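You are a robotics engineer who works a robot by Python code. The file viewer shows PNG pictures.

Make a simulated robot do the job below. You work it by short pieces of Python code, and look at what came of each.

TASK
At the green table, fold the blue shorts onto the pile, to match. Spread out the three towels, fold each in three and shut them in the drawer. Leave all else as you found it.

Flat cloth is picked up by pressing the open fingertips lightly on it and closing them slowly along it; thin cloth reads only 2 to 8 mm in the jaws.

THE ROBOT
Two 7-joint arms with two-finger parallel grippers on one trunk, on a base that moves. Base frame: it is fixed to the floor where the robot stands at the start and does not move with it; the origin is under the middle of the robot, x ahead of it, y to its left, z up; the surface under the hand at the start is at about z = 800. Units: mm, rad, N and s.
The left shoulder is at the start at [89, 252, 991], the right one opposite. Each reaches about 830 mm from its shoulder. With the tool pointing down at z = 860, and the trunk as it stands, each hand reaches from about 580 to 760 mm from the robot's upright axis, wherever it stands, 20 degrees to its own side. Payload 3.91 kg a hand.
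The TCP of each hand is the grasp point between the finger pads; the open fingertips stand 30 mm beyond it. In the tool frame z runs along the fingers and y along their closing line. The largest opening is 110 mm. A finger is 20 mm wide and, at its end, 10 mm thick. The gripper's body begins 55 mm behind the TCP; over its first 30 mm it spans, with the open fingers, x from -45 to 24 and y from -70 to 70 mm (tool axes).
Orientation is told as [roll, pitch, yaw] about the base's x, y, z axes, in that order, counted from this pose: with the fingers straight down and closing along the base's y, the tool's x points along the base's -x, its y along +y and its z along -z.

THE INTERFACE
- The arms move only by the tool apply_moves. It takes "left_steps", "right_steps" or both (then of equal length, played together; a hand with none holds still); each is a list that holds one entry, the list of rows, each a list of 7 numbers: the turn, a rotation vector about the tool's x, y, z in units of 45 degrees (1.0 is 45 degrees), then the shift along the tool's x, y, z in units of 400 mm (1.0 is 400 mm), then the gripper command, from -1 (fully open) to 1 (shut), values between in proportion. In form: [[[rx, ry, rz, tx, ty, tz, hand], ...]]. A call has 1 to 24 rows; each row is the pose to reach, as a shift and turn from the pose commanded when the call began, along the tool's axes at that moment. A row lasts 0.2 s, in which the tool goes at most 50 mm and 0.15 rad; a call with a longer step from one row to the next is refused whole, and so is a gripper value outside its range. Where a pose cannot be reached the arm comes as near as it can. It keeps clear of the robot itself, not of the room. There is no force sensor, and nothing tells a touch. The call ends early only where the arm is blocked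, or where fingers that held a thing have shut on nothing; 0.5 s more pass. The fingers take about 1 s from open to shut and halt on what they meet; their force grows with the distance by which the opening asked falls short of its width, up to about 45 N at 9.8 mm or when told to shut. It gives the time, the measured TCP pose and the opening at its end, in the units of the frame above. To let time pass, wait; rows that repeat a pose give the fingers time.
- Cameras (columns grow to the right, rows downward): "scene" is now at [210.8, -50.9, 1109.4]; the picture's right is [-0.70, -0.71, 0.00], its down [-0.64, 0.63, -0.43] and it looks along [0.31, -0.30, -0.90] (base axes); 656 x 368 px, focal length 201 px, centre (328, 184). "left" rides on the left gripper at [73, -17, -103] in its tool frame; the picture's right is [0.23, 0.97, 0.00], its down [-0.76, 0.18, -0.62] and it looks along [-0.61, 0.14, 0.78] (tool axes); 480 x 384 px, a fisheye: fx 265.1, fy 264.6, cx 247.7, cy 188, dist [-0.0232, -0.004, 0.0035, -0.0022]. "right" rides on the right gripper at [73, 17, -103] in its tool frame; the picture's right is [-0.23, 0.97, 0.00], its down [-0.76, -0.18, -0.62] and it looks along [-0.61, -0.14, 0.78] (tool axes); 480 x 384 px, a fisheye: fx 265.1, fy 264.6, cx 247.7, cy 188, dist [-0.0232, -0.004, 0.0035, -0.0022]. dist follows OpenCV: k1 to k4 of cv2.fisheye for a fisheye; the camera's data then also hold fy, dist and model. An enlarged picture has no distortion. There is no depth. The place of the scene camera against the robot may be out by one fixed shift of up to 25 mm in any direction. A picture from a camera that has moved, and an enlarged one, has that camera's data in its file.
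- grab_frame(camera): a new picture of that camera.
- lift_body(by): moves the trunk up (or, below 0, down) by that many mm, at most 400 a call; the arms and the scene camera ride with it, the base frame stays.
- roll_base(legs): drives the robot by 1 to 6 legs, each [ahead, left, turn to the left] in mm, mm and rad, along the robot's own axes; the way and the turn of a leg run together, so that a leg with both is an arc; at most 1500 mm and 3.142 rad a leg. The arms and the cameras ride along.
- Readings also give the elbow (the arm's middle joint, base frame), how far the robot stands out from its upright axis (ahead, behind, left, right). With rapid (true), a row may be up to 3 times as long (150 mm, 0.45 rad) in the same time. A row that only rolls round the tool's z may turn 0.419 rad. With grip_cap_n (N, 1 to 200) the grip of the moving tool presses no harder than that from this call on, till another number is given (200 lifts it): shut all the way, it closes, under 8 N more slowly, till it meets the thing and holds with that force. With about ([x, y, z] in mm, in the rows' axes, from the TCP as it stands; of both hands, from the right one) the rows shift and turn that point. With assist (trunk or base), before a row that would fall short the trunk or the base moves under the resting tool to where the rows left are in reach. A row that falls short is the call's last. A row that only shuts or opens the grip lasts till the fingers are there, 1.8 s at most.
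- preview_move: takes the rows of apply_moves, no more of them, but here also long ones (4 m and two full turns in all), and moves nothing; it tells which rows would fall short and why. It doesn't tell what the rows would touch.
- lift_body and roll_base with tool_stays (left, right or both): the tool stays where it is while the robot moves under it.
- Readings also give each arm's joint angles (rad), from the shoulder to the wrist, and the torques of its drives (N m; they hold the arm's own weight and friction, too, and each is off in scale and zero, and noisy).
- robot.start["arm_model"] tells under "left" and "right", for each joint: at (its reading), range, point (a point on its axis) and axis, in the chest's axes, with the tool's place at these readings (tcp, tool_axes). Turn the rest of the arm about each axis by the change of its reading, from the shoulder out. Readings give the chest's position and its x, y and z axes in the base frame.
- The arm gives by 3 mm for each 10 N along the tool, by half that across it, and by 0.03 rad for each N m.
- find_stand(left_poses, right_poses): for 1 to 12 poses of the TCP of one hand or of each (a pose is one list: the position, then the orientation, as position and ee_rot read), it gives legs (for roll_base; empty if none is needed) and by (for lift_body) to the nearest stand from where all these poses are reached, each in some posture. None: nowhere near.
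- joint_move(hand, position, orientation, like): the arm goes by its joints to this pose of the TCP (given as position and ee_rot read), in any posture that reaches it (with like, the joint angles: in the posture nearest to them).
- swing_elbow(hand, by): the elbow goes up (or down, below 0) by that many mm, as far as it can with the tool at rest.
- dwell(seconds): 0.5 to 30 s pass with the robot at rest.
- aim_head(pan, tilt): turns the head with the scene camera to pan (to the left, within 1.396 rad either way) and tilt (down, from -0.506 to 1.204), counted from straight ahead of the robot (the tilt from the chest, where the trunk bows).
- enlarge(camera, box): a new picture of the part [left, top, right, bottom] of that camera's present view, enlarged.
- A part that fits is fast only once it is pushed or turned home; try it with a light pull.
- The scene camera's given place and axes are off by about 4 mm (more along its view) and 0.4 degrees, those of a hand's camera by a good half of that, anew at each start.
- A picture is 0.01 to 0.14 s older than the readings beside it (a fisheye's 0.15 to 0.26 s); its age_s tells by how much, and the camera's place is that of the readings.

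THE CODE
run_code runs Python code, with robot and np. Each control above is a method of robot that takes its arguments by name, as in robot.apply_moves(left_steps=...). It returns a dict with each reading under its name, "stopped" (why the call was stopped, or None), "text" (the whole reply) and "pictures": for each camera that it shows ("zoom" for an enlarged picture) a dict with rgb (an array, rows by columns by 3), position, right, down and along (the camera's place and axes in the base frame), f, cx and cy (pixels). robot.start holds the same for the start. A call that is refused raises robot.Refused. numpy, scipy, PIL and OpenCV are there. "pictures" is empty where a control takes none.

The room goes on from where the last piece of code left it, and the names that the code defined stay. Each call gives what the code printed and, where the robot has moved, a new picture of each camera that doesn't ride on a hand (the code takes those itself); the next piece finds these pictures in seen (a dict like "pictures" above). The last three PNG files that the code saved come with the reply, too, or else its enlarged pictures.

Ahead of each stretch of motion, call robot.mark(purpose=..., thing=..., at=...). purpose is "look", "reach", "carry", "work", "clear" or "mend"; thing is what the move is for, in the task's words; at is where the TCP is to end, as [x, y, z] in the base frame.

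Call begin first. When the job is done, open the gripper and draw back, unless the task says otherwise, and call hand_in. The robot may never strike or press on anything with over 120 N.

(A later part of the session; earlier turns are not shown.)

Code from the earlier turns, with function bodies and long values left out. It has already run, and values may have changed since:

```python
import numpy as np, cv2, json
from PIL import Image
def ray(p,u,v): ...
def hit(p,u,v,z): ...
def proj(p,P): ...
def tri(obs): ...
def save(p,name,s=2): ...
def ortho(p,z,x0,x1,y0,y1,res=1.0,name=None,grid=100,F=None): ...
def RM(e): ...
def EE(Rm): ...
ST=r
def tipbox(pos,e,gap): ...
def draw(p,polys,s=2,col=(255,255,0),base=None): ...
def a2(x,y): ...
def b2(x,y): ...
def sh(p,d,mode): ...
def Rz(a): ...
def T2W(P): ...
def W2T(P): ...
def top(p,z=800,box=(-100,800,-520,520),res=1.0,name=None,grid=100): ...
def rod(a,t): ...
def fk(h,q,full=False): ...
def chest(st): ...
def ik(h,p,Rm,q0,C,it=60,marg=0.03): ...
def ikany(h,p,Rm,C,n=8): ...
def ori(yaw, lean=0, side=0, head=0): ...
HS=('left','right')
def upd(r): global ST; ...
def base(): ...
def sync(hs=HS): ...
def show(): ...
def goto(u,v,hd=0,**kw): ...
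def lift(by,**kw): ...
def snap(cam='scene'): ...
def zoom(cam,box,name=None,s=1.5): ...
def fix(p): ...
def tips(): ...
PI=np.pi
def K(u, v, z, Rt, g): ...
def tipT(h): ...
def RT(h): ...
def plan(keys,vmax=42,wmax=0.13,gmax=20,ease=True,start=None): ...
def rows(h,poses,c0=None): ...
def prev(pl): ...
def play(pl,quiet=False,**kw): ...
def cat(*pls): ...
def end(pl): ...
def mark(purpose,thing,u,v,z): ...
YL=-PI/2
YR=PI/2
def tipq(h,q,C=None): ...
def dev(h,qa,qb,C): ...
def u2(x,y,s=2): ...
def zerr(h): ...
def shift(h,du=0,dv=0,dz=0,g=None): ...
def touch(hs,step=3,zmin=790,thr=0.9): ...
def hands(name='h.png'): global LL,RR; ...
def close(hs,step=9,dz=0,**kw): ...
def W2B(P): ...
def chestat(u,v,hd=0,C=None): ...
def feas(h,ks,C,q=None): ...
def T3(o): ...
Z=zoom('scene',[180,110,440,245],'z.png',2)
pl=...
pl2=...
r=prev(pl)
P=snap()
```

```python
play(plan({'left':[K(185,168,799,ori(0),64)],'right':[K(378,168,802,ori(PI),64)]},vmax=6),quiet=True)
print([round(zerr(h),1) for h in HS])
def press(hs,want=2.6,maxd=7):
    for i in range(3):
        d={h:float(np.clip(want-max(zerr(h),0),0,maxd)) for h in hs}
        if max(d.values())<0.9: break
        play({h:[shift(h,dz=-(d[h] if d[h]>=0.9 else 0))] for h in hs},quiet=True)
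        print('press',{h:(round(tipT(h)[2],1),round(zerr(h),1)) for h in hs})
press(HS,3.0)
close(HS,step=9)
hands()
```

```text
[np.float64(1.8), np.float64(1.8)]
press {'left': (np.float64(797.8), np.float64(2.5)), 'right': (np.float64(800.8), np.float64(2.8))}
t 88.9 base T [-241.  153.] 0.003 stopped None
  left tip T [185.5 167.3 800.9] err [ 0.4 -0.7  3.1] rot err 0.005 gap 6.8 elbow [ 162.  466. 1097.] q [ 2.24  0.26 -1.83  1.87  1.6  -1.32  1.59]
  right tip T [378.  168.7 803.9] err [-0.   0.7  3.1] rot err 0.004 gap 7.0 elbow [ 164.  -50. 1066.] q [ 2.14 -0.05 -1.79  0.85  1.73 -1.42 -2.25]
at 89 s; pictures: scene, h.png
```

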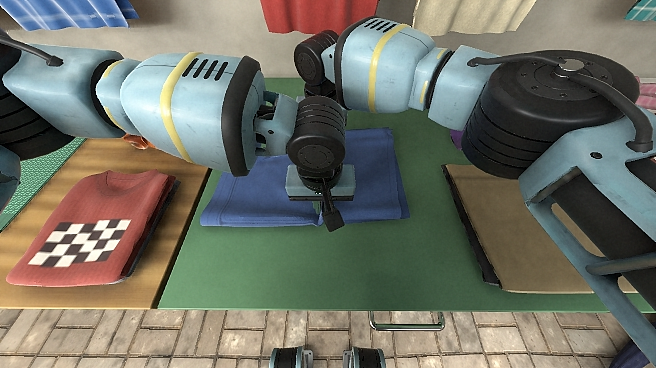

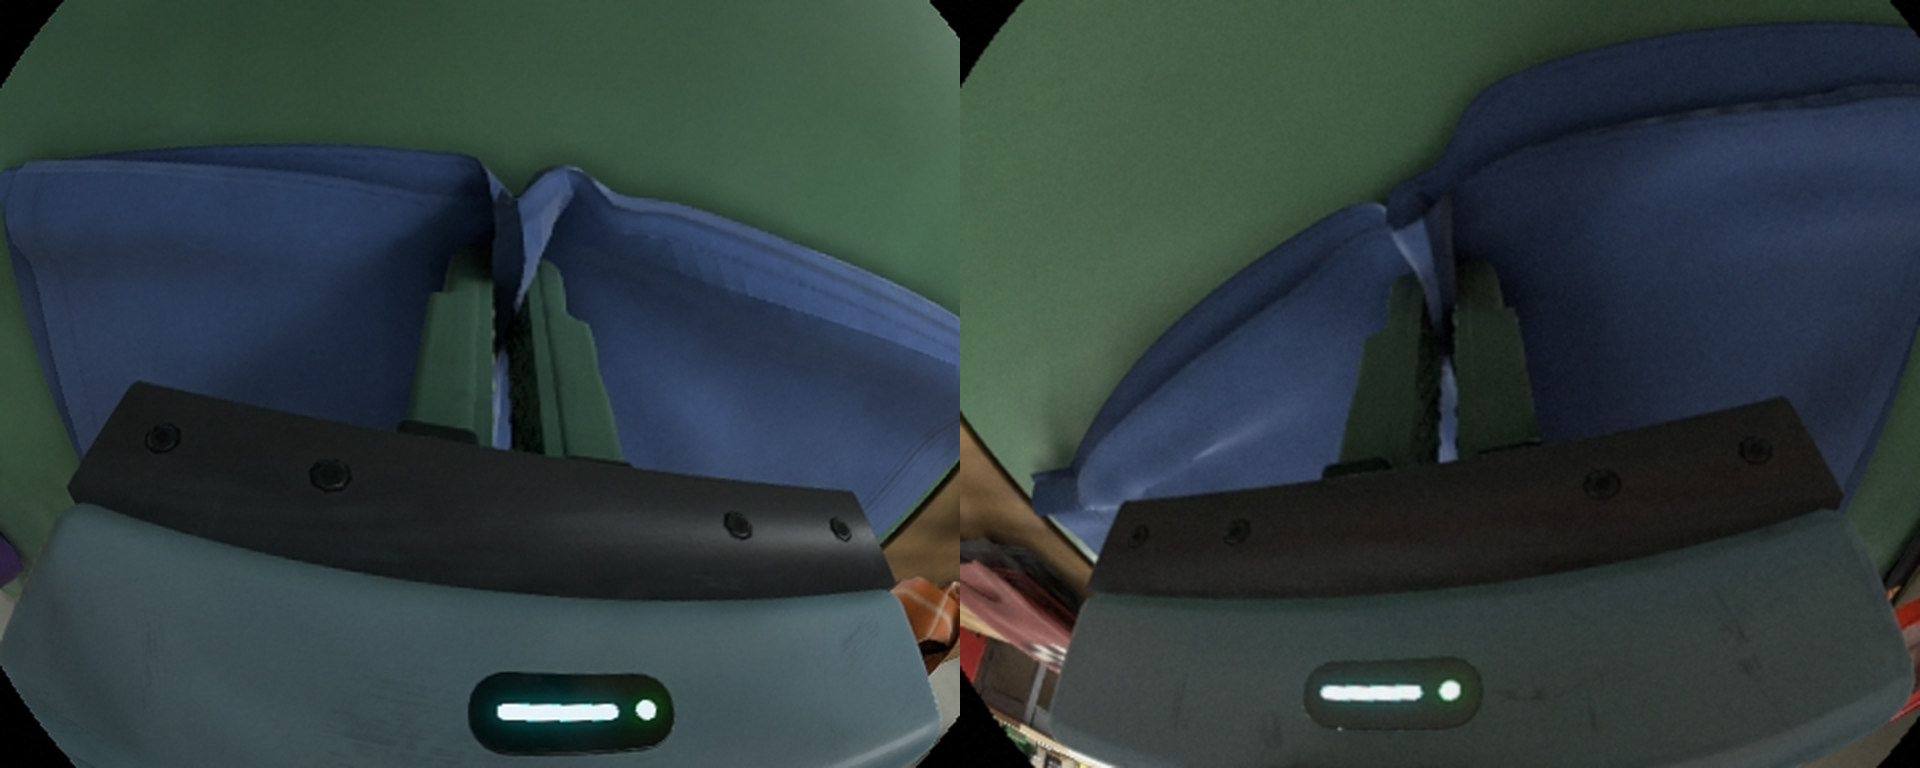

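```python
mark('carry','blue shorts',310,60,1120)
lift(100); show()
print(RT('left').round(3),RM(ST['left_ee_rot']).round(3))
def pair(uc,vc,z,a,lean=0,half=96.5,g=0,zr=None):
    d=np.array([np.cos(a),np.sin(a)])*half
    return K(uc-d[0],vc-d[1],z,ori(a,lean),g),K(uc+d[0],vc+d[1],z if zr is None else zr,ori(PI+a,lean),g)
def keys2(lst): return {'left':[k[0] for k in lst],'right':[k[1] for k in lst]}
pl=plan(keys2([pair(284,160,985,-0.05),pair(295,150,1060,-0.3),pair(300,150,1110,-PI/4),pair(300,150,1120,-PI*3/8),pair(300,150,1120,-PI/2)]),vmax=35,wmax=0.12)
r=prev(pl)
if r['text']=='every row is in reach': play(pl)
P=snap(); save(P,'scene.png'); hands()
```

```text
chest [196.7, -3.3, 1181.0] [0.8628, -0.32, -0.3914] None
t 90.7 base T [-241.  153.] 0.003 stopped None
  left tip T [185.3 167.5 896.9] err [0. 0. 0.] rot err 0.005 gap 6.8 elbow [ 127.  469. 1085.] q [ 1.69  0.27 -1.42  1.79  1.31 -1.7   1.47]
  right tip T [377.7 168.2 899.8] err [0. 0. 0.] rot err 0.004 gap 6.8 elbow [ 129.  -15. 1109.] q [ 1.73 -0.16 -1.11  0.64  1.03 -1.66 -2.42]
[[-1. -0.  0.]
 [ 0.  1.  0.]
 [ 0.  0. -1.]] [[-0.936  0.353  0.002]
 [ 0.353  0.936 -0.001]
 [-0.002 -0.    -1.   ]]
17 rows: every row is in reach
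t 94.8 base T [-241.  153.] 0.003 stopped None
  left tip T [ 299.8  246.4 1121.3] err [-0.  -0.1  1.3] rot err 0.004 gap 6.5 elbow [ 121.  487. 1268.] q [ 2.27  0.33 -1.51  1.33  1.81 -1.79 -0.54]
  right tip T [ 300.3   53.7 1120.8] err [0.3 0.3 0.8] rot err 0.003 gap 6.8 elbow [ 122. -186. 1261.] q [ 2.25  0.36 -1.47  1.35  1.78 -1.81 -0.54]
at 96 s; pictures: scene, scene.png, h.png
```

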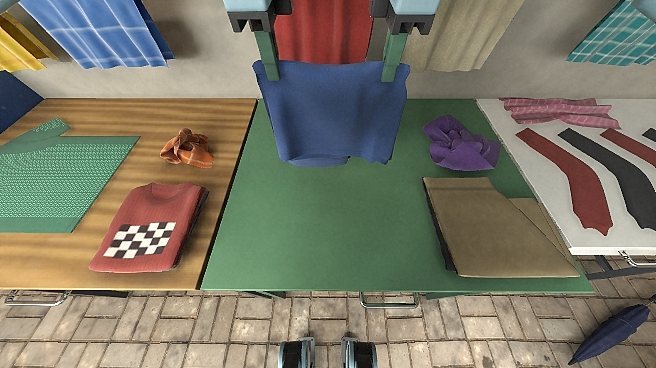

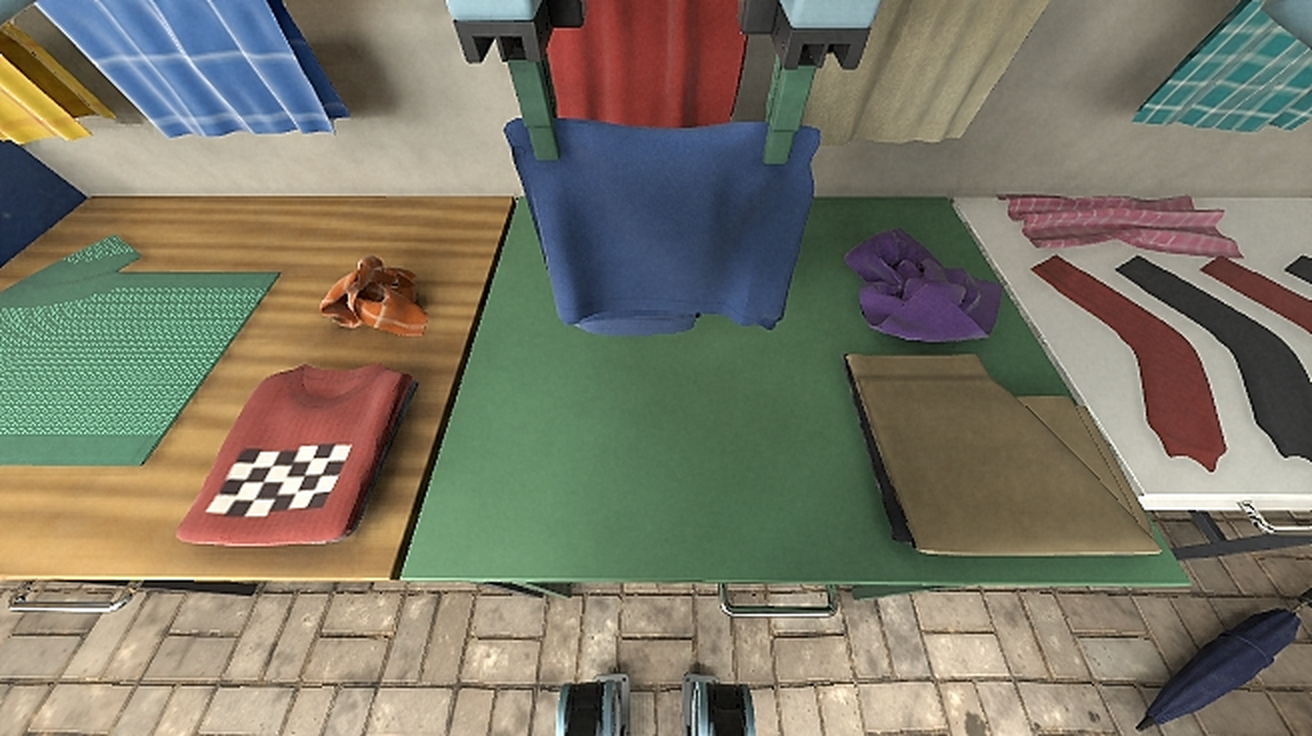

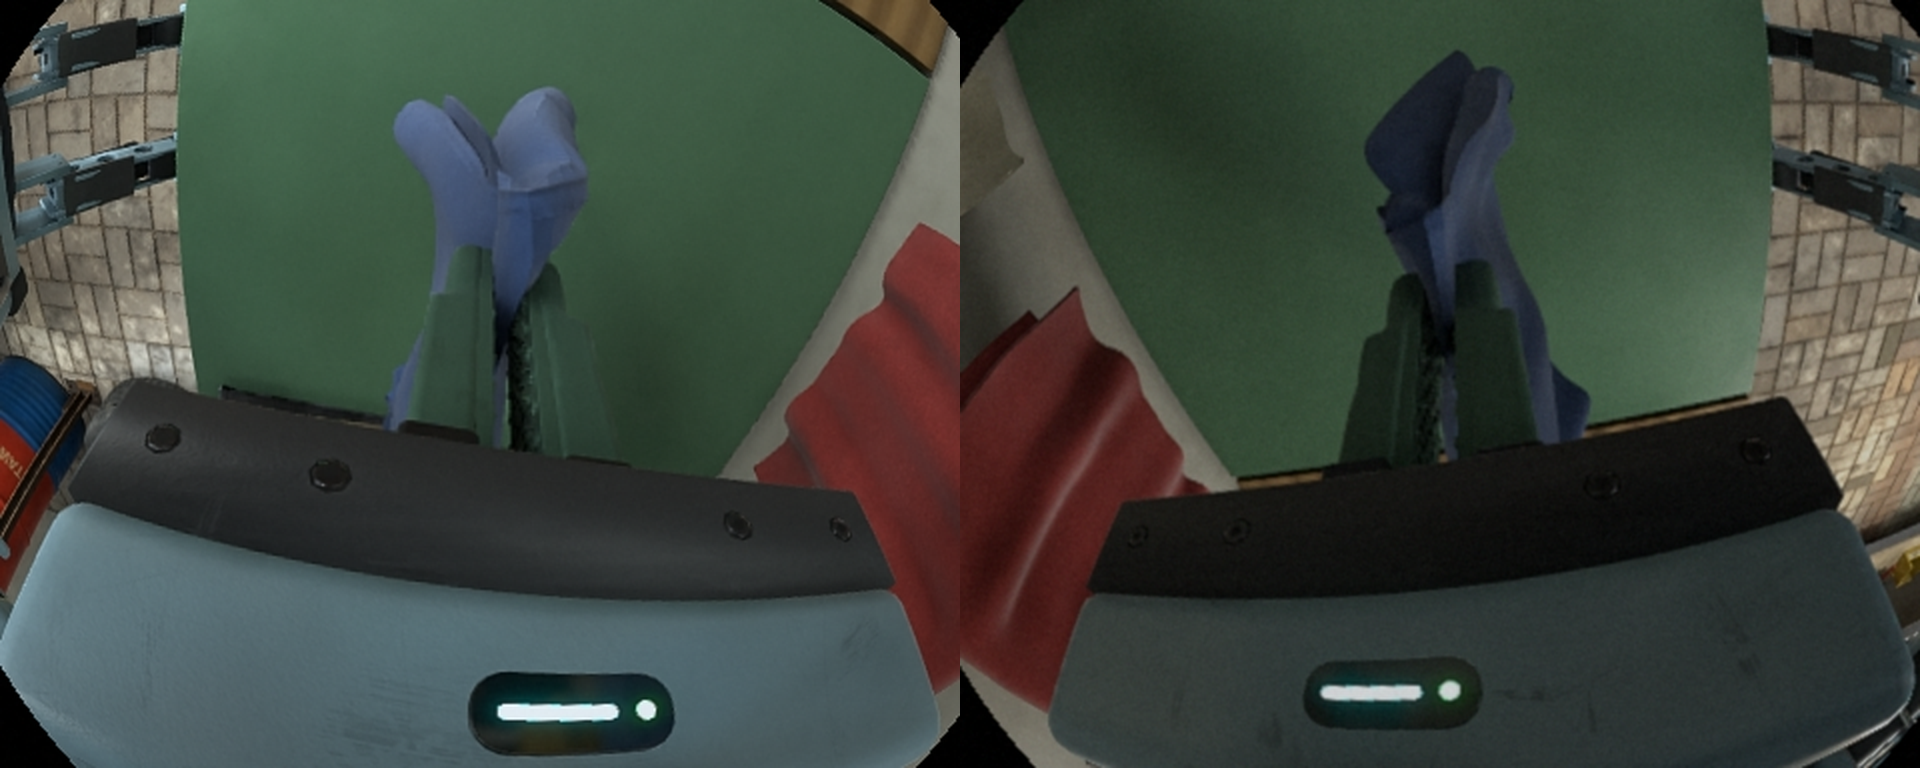

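```python
print('umbrella tip',W2T(hit(P,*u2(1140,728),0)).round(0))
print('FL',W2T(hit(P,*u2(401,578),800)).round(0),'FR',W2T(hit(P,*u2(1189,583),800)).round(0))
Ze=zoom('scene',[410,165,600,290]); Zpur=zoom('scene',[405,105,525,175],'z.png',2)
Image.fromarray(top(Ze,820,(-20,400,-480,-80),0.5,grid=50)).save('o.png')
C=chestat(-340,-240)
LD=[(400,1085,0.4),(340,1035,0.35),(270,998,0.3),(205,972,0.25),(125,922,0.2),(75,865,0.2),(55,838,0.2)]
for h,i in(('left',0),('right',1)): feas(h,[pair(u,-262,z,-PI/2,l)[i] for u,z,l in LD],C)
```

```text
umbrella tip [ -250. -1038.     0.]
FL [  2. 442. 800.] FR [  -1. -446.  800.]
    left [ 400. -165. 1085.] 0.2 0.0 [ 2.17 -0.07 -1.57  0.44  1.47 -1.39 -1.05]
    left [ 340. -165. 1035.] 0.0 0.0 [ 2.12  0.19 -1.61  1.05  1.43 -1.4  -0.69]
    left [ 270. -166.  998.] 0.0 0.0 [ 2.09  0.33 -1.64  1.42  1.42 -1.42 -0.46]
    left [ 205. -165.  972.] 0.1 0.0 [ 2.07  0.41 -1.65  1.68  1.41 -1.44 -0.28]
    left [ 125. -165.  922.] 0.1 0.0 [ 2.    0.46 -1.71  1.94  1.35 -1.43 -0.06]
    left [  75. -165.  865.] 0.1 0.0 [ 1.91  0.46 -1.8   2.08  1.19 -1.39  0.11]
    left [  55. -165.  838.] 0.0 0.0 [ 1.86  0.45 -1.85  2.11  1.11 -1.38  0.18]
    right [ 400. -358. 1085.] 0.1 0.0 [ 2.15  0.09 -1.53  0.64  1.42 -1.4  -1.02]
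    right [ 340. -358. 1035.] 0.1 0.0 [ 2.1   0.31 -1.56  1.14  1.4  -1.42 -0.73]
    right [ 270. -358.  998.] 0.2 0.0 [ 2.06  0.45 -1.58  1.49  1.38 -1.45 -0.52]
    right [ 205. -358.  972.] 0.1 0.0 [ 2.03  0.54 -1.6   1.75  1.38 -1.47 -0.35]
    right [ 125. -358.  922.] 0.1 0.0 [ 1.95  0.61 -1.66  2.02  1.32 -1.46 -0.14]
    right [  75. -358.  865.] 0.1 0.0 [ 1.86  0.62 -1.75  2.16  1.15 -1.42  0.01]
    right [  55. -358.  838.] 0.0 0.0 [ 1.8   0.62 -1.79  2.19  1.06 -1.41  0.07]
at 98 s; pictures: z.png, o.png
```

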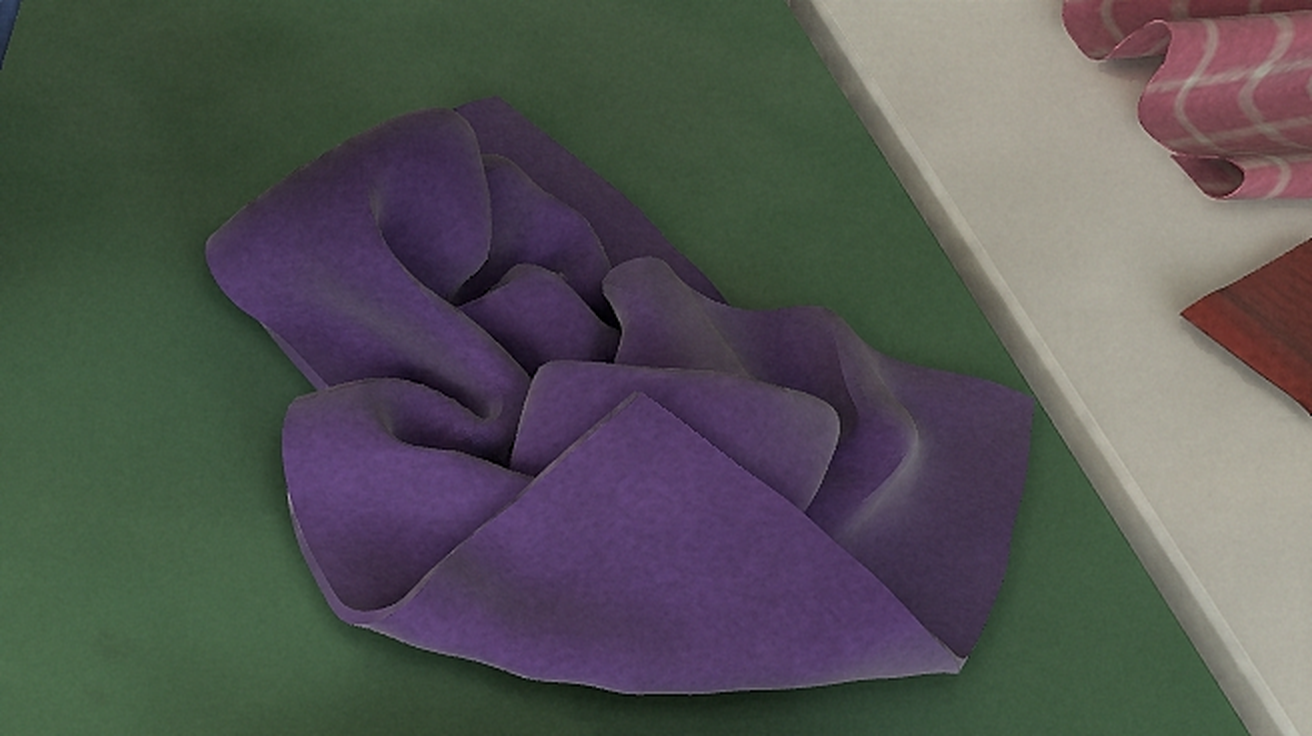

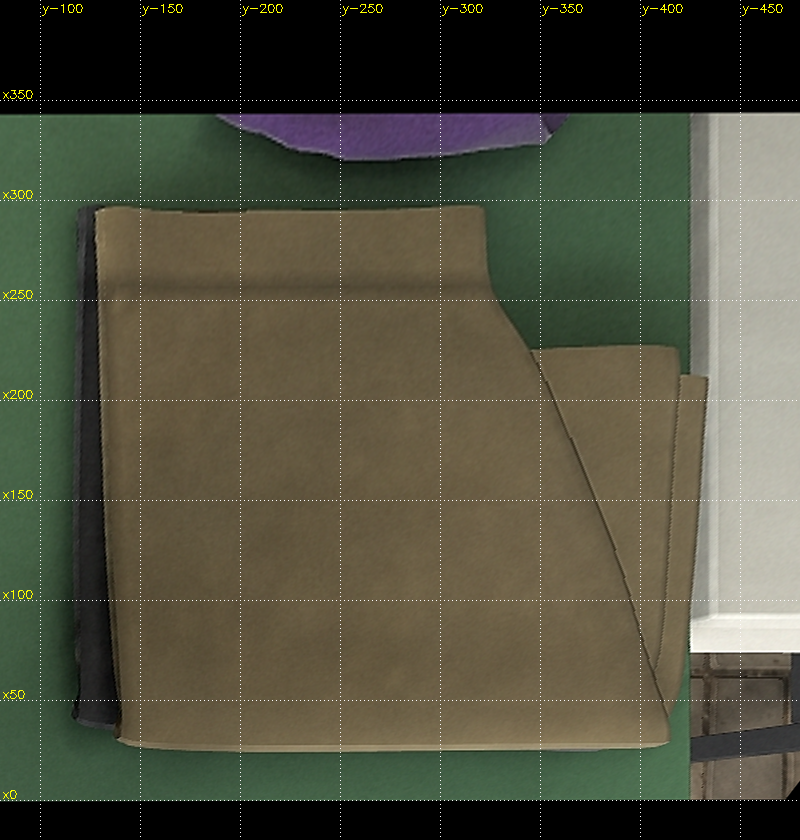

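```python
mark('carry','blue shorts',57,-368,838)
goto(-340,-255)
VC=-272
LD=[(365,1098,0.3),(385,1075,0.4),(345,1040,0.38),(275,1003,0.33),(205,976,0.3),(130,925,0.28),(85,875,0.28)]
pl=plan(keys2([pair(u,VC,z,-PI/2,l) for u,z,l in LD]),vmax=32)
r=prev(pl)
if r['text']=='every row is in reach': play(pl)
P=snap(); save(P,'scene.png'); hands()
```

```text
leg [-100. -408.] -0.003 took 6.8 None
19 rows: every row is in reach
t 105.9 base T [-344. -259.] 0.002 stopped None
  left tip T [  83.9 -174.2  874.8] err [-1.2  1.3 -0.2] rot err 0.004 gap 6.5 elbow [  20.  125. 1161.] q [ 1.96  0.48 -1.84  2.12  1.13 -1.37  0.15]
  right tip T [  85.8 -367.8  875. ] err [ 0.8  0.7 -0. ] rot err 0.004 gap 6.8 elbow [   3. -670. 1148.] q [ 1.91  0.59 -1.79  2.17  1.1  -1.4   0.07]
at 107 s; pictures: scene, scene.png, h.png
```

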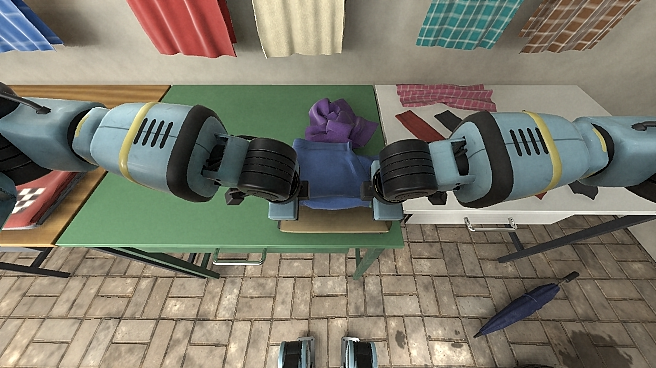

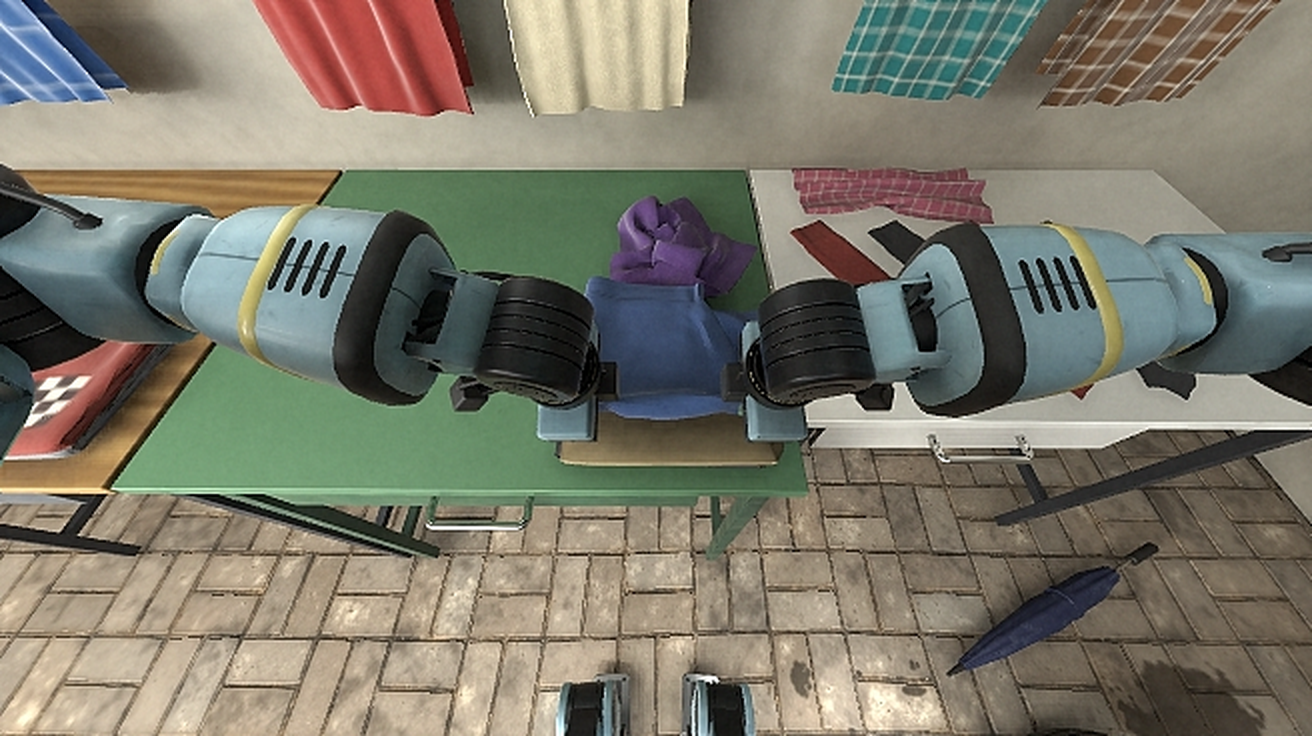

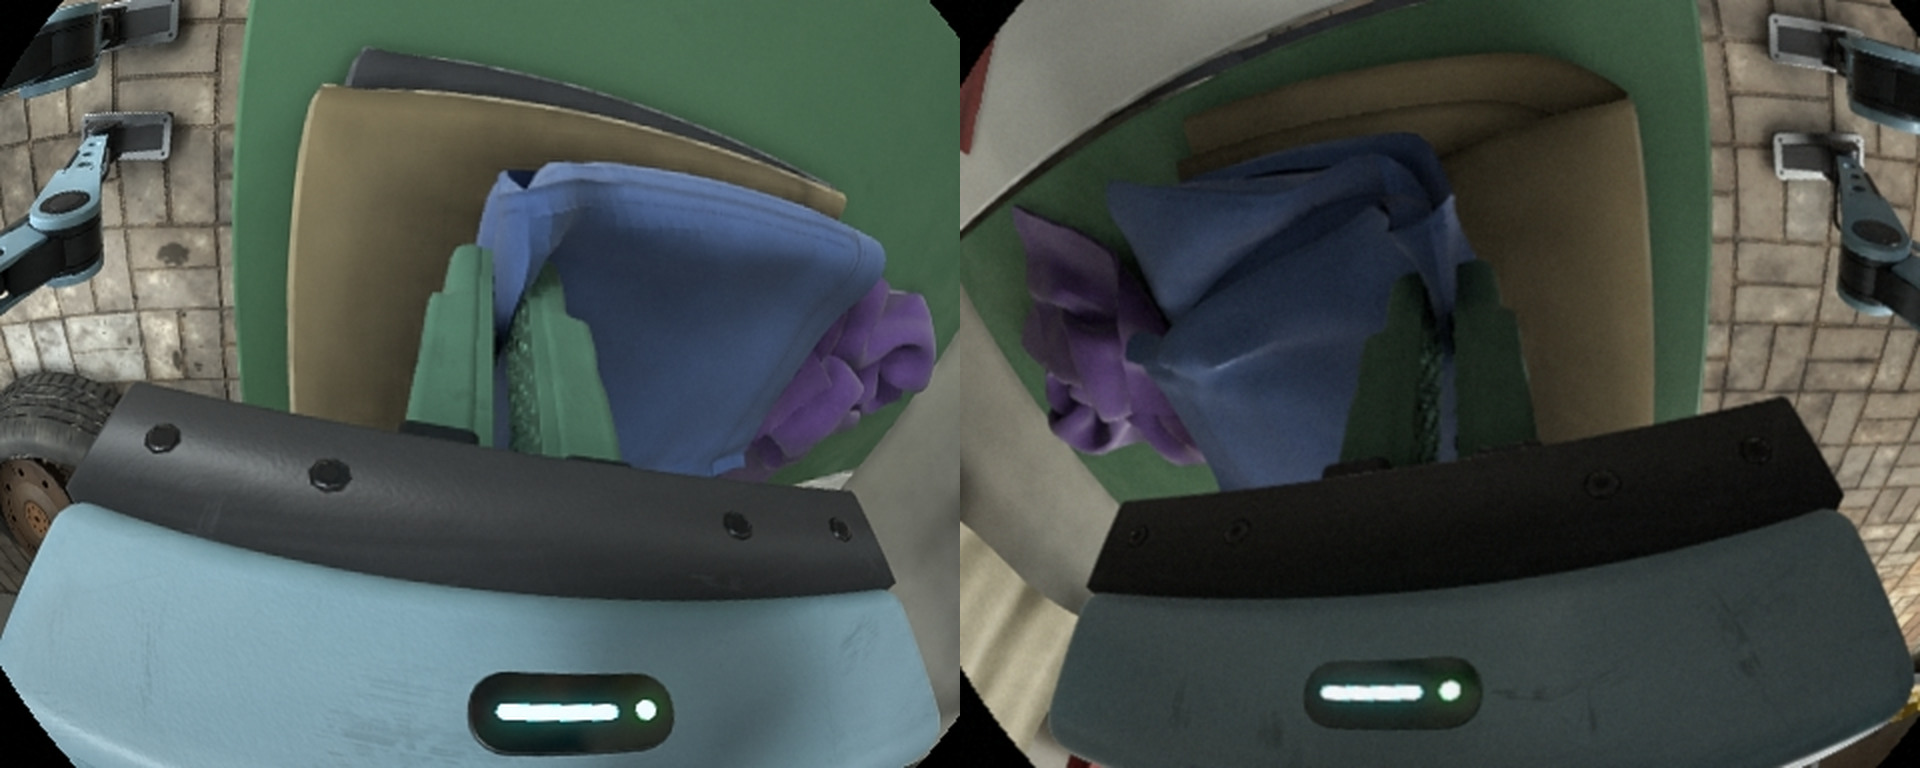

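```python
Z=zoom('scene',[270,125,400,240],'z.png',2)
Image.fromarray(np.hstack([top(p,826,(-20,400,-480,-80),0.7,grid=50) for p in(Z,LL,RR)])).save('o.png')
```

```text
at 109 s; pictures: z.png, o.png
```

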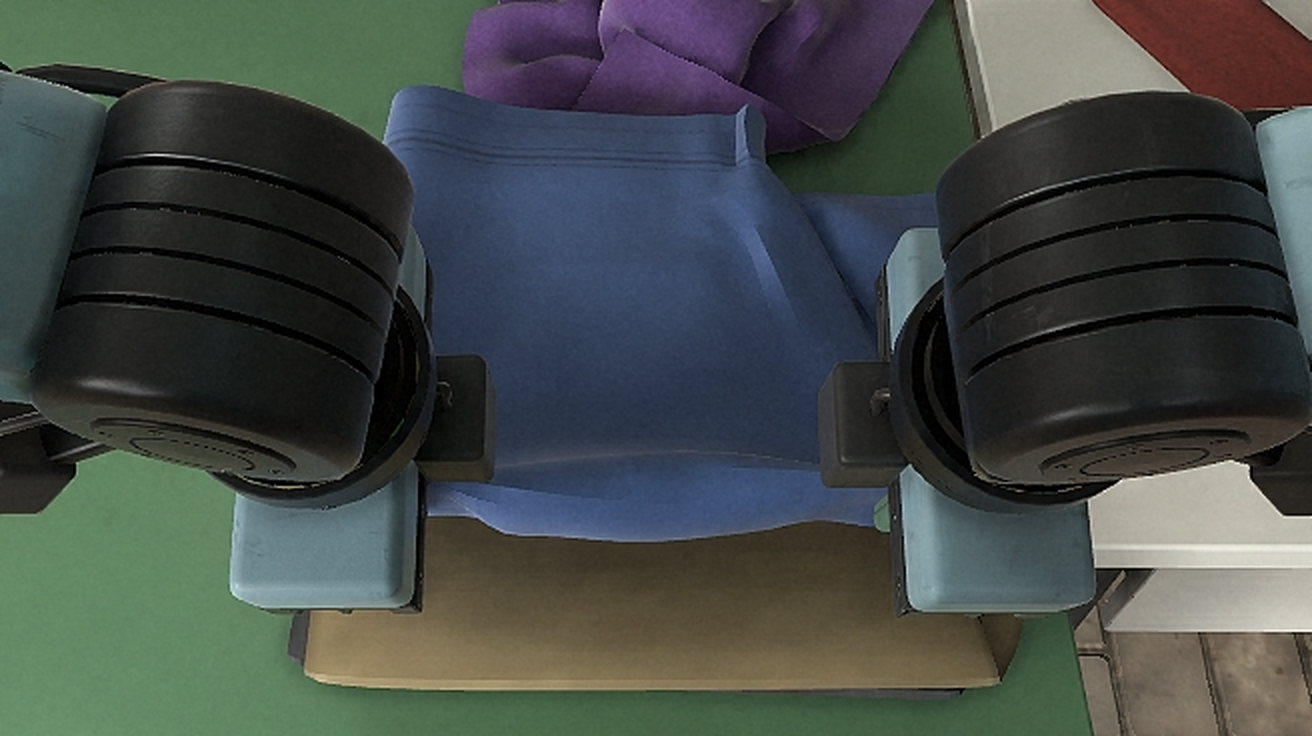

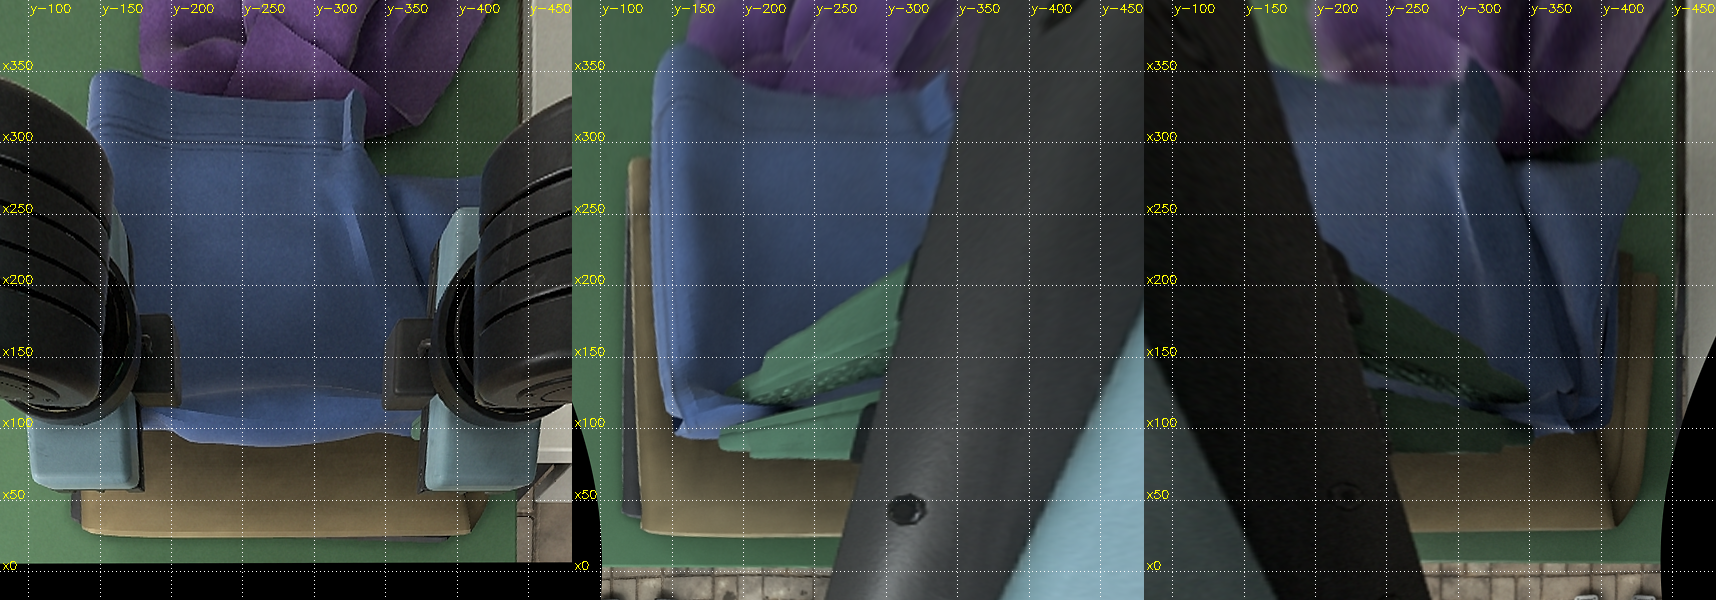

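```python
VC=-271
pl=plan(keys2([pair(62,VC,850,-PI/2,0.4),pair(48,VC,838,-PI/2,0.5)]),vmax=16,wmax=0.09)
pl2=plan(keys2([pair(36,VC,839,-PI/2,0.5,g=30),pair(2,VC,842,-PI/2,0.4,g=36),pair(-5,VC,900,-PI/2,0.2,g=45,half=120)]),vmax=22,wmax=0.1,gmax=15,start=end(pl))
r=prev(cat(pl,pl2))
```

```text
13 rows: every row is in reach
at 110 s; pictures: scene
```

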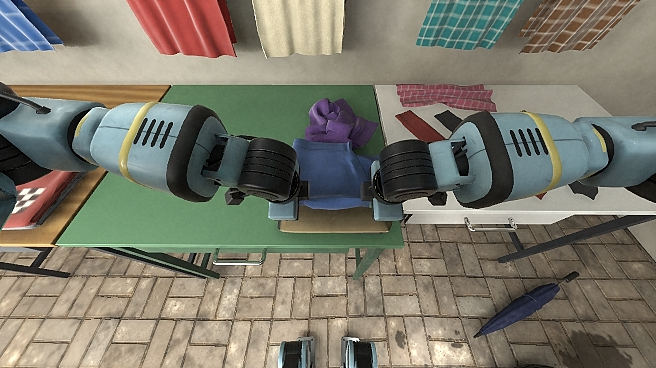

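```python
play(pl)
Z=zoom('scene',[270,125,400,240],'z.png',2); hands()
Image.fromarray(np.hstack([top(p,826,(-20,400,-480,-80),0.7,grid=50) for p in(Z,LL,RR)])).save('o.png')
```

```text
t 111.0 base T [-344. -259.] 0.002 stopped None
  left tip T [  48.6 -173.3  839.4] err [0.5 1.3 1.4] rot err 0.006 gap 7.0 elbow [  22.  111. 1124.] q [ 1.85  0.43 -1.98  2.29  0.7  -1.51  0.45]
  right tip T [  50.3 -366.1  840.7] err [1.8 1.3 2.5] rot err 0.017 gap 7.5 elbow [   2. -659. 1108.] q [ 1.79  0.56 -1.94  2.35  0.64 -1.53  0.35]
at 111 s; pictures: scene, z.png, h.png, o.png
```

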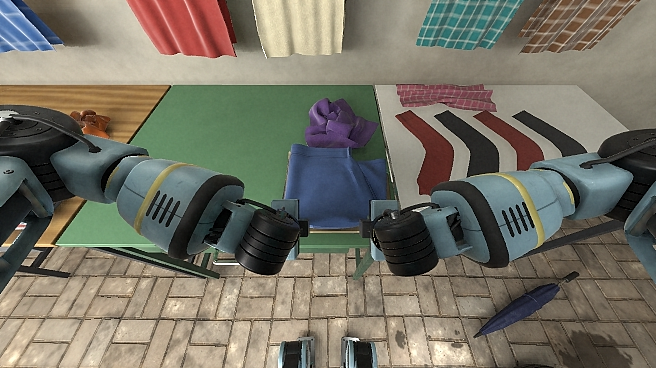

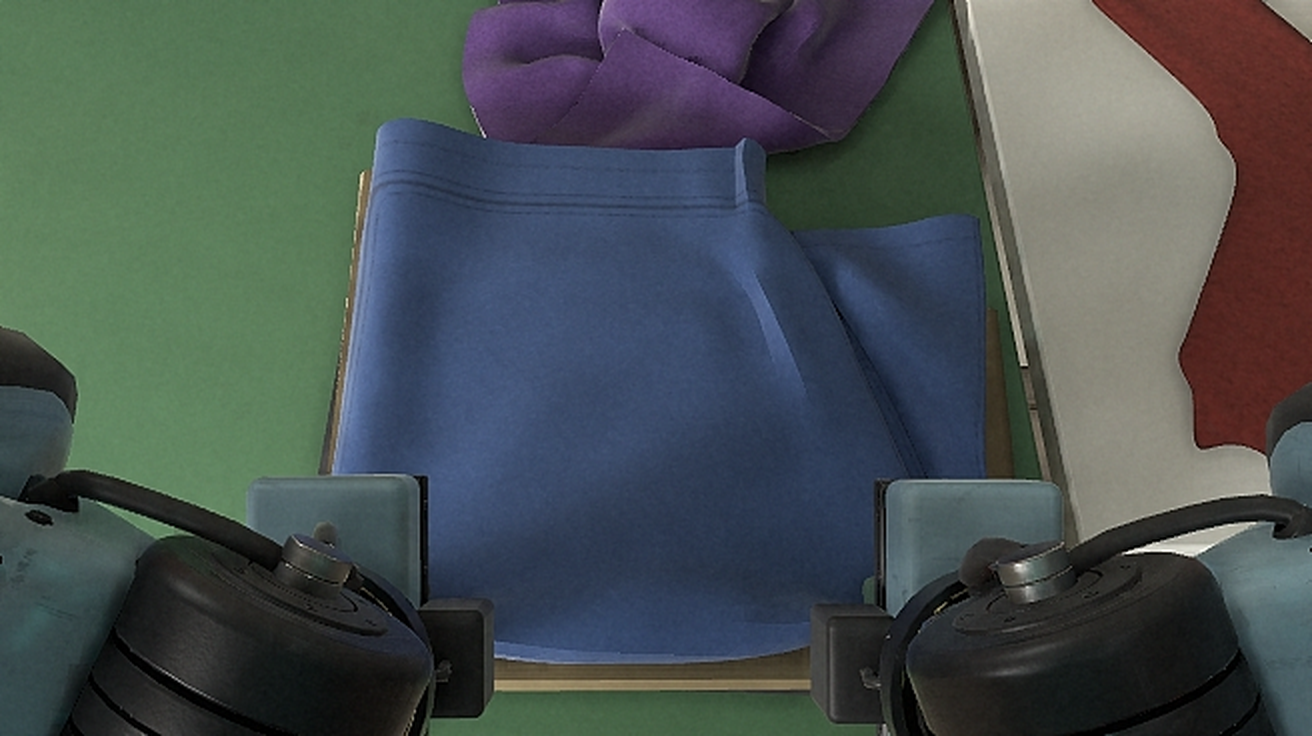

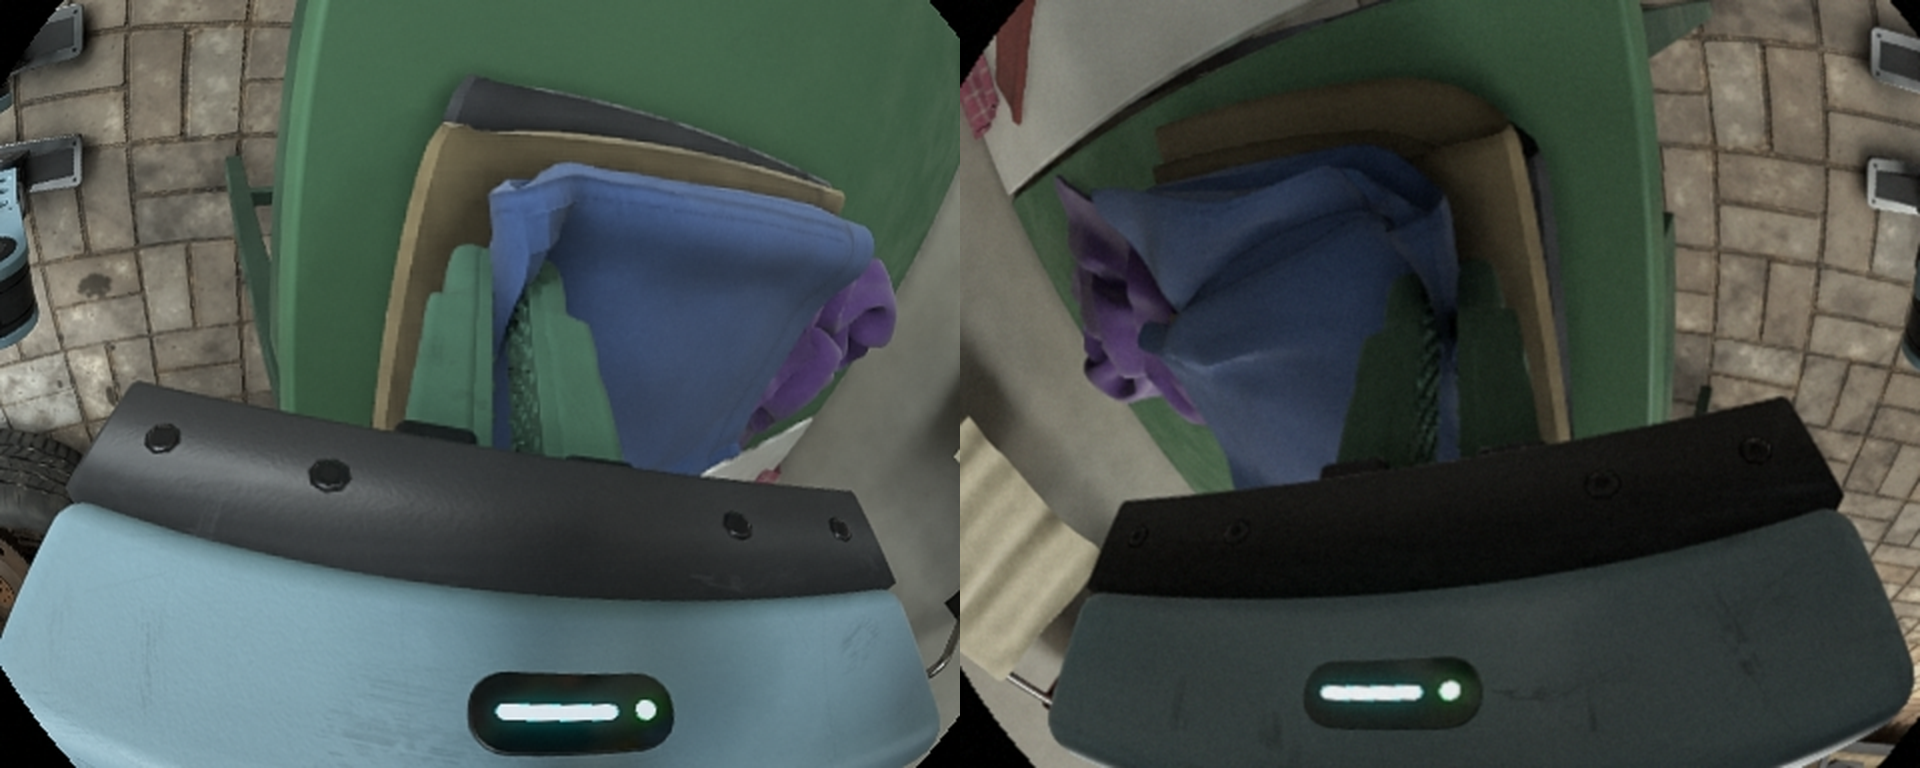

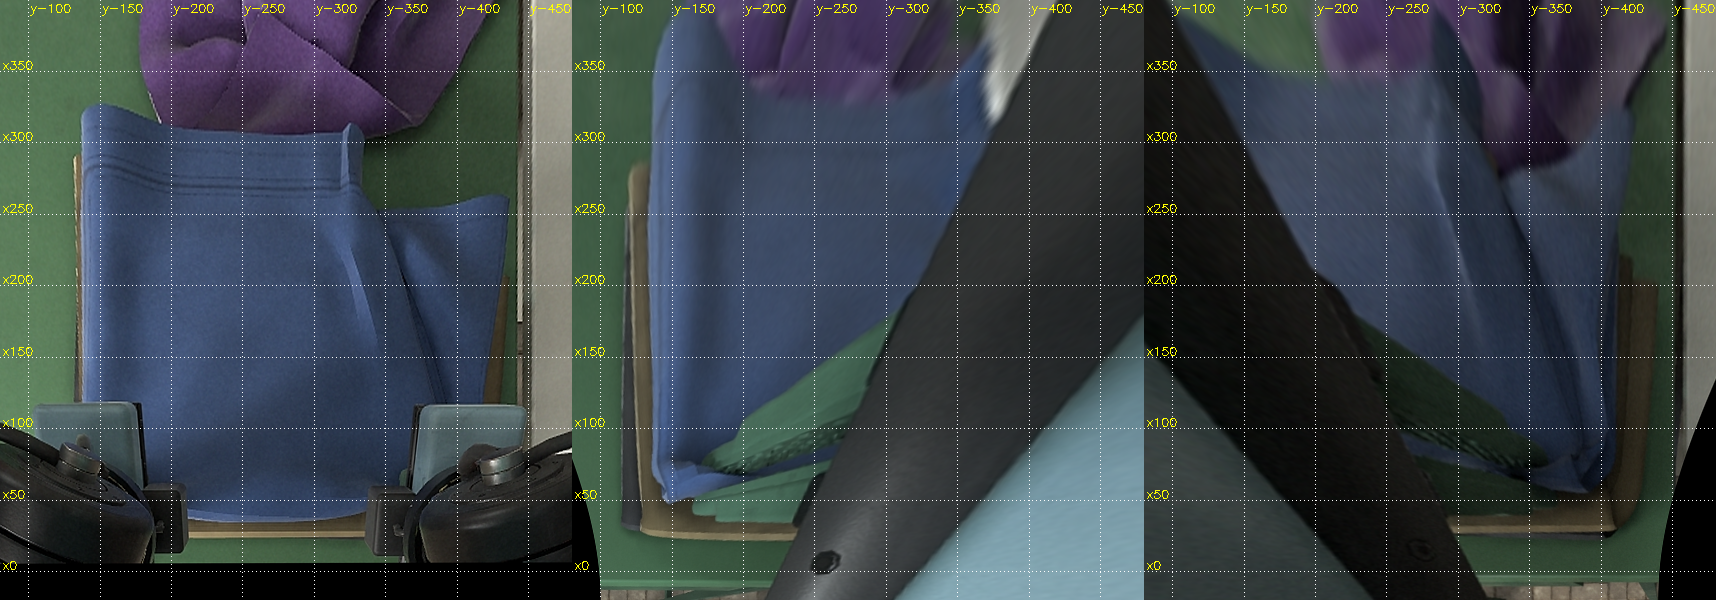

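```python
mark('clear','blue shorts',-5,-391,910)
pl2=plan(keys2([pair(46,VC,843,-PI/2,0.5,g=10),pair(36,VC,849,-PI/2,0.5,g=30),pair(2,VC,852,-PI/2,0.4,g=36),pair(-5,VC,915,-PI/2,0.2,g=45,half=150)]),vmax=22,wmax=0.1,gmax=15)
r=prev(pl2)
if r['text']=='every row is in reach': play(pl2)
Z=zoom('scene',[270,125,400,240],'z.png',2); hands()
Image.fromarray(np.hstack([top(p,836,(-20,400,-480,-80),0.7,grid=50) for p in(Z,LL,RR)])).save('o.png')
```

```text
9 rows: every row is in reach
t 113.3 base T [-344. -259.] 0.002 stopped None
  left tip T [  -6.  -120.3  916. ] err [-0.9  0.8  1. ] rot err 0.003 gap 45.0 elbow [ -12.  183. 1177.] q [ 2.01  0.68 -1.78  2.47  1.25 -1.48  0.25]
  right tip T [  -5.1 -419.9  914.7] err [-0.3  1.  -0.3] rot err 0.01 gap 43.8 elbow [ -36. -727. 1166.] q [ 1.96  0.8  -1.74  2.51  1.22 -1.5   0.15]
at 113 s; pictures: scene, z.png, h.png, o.png
```

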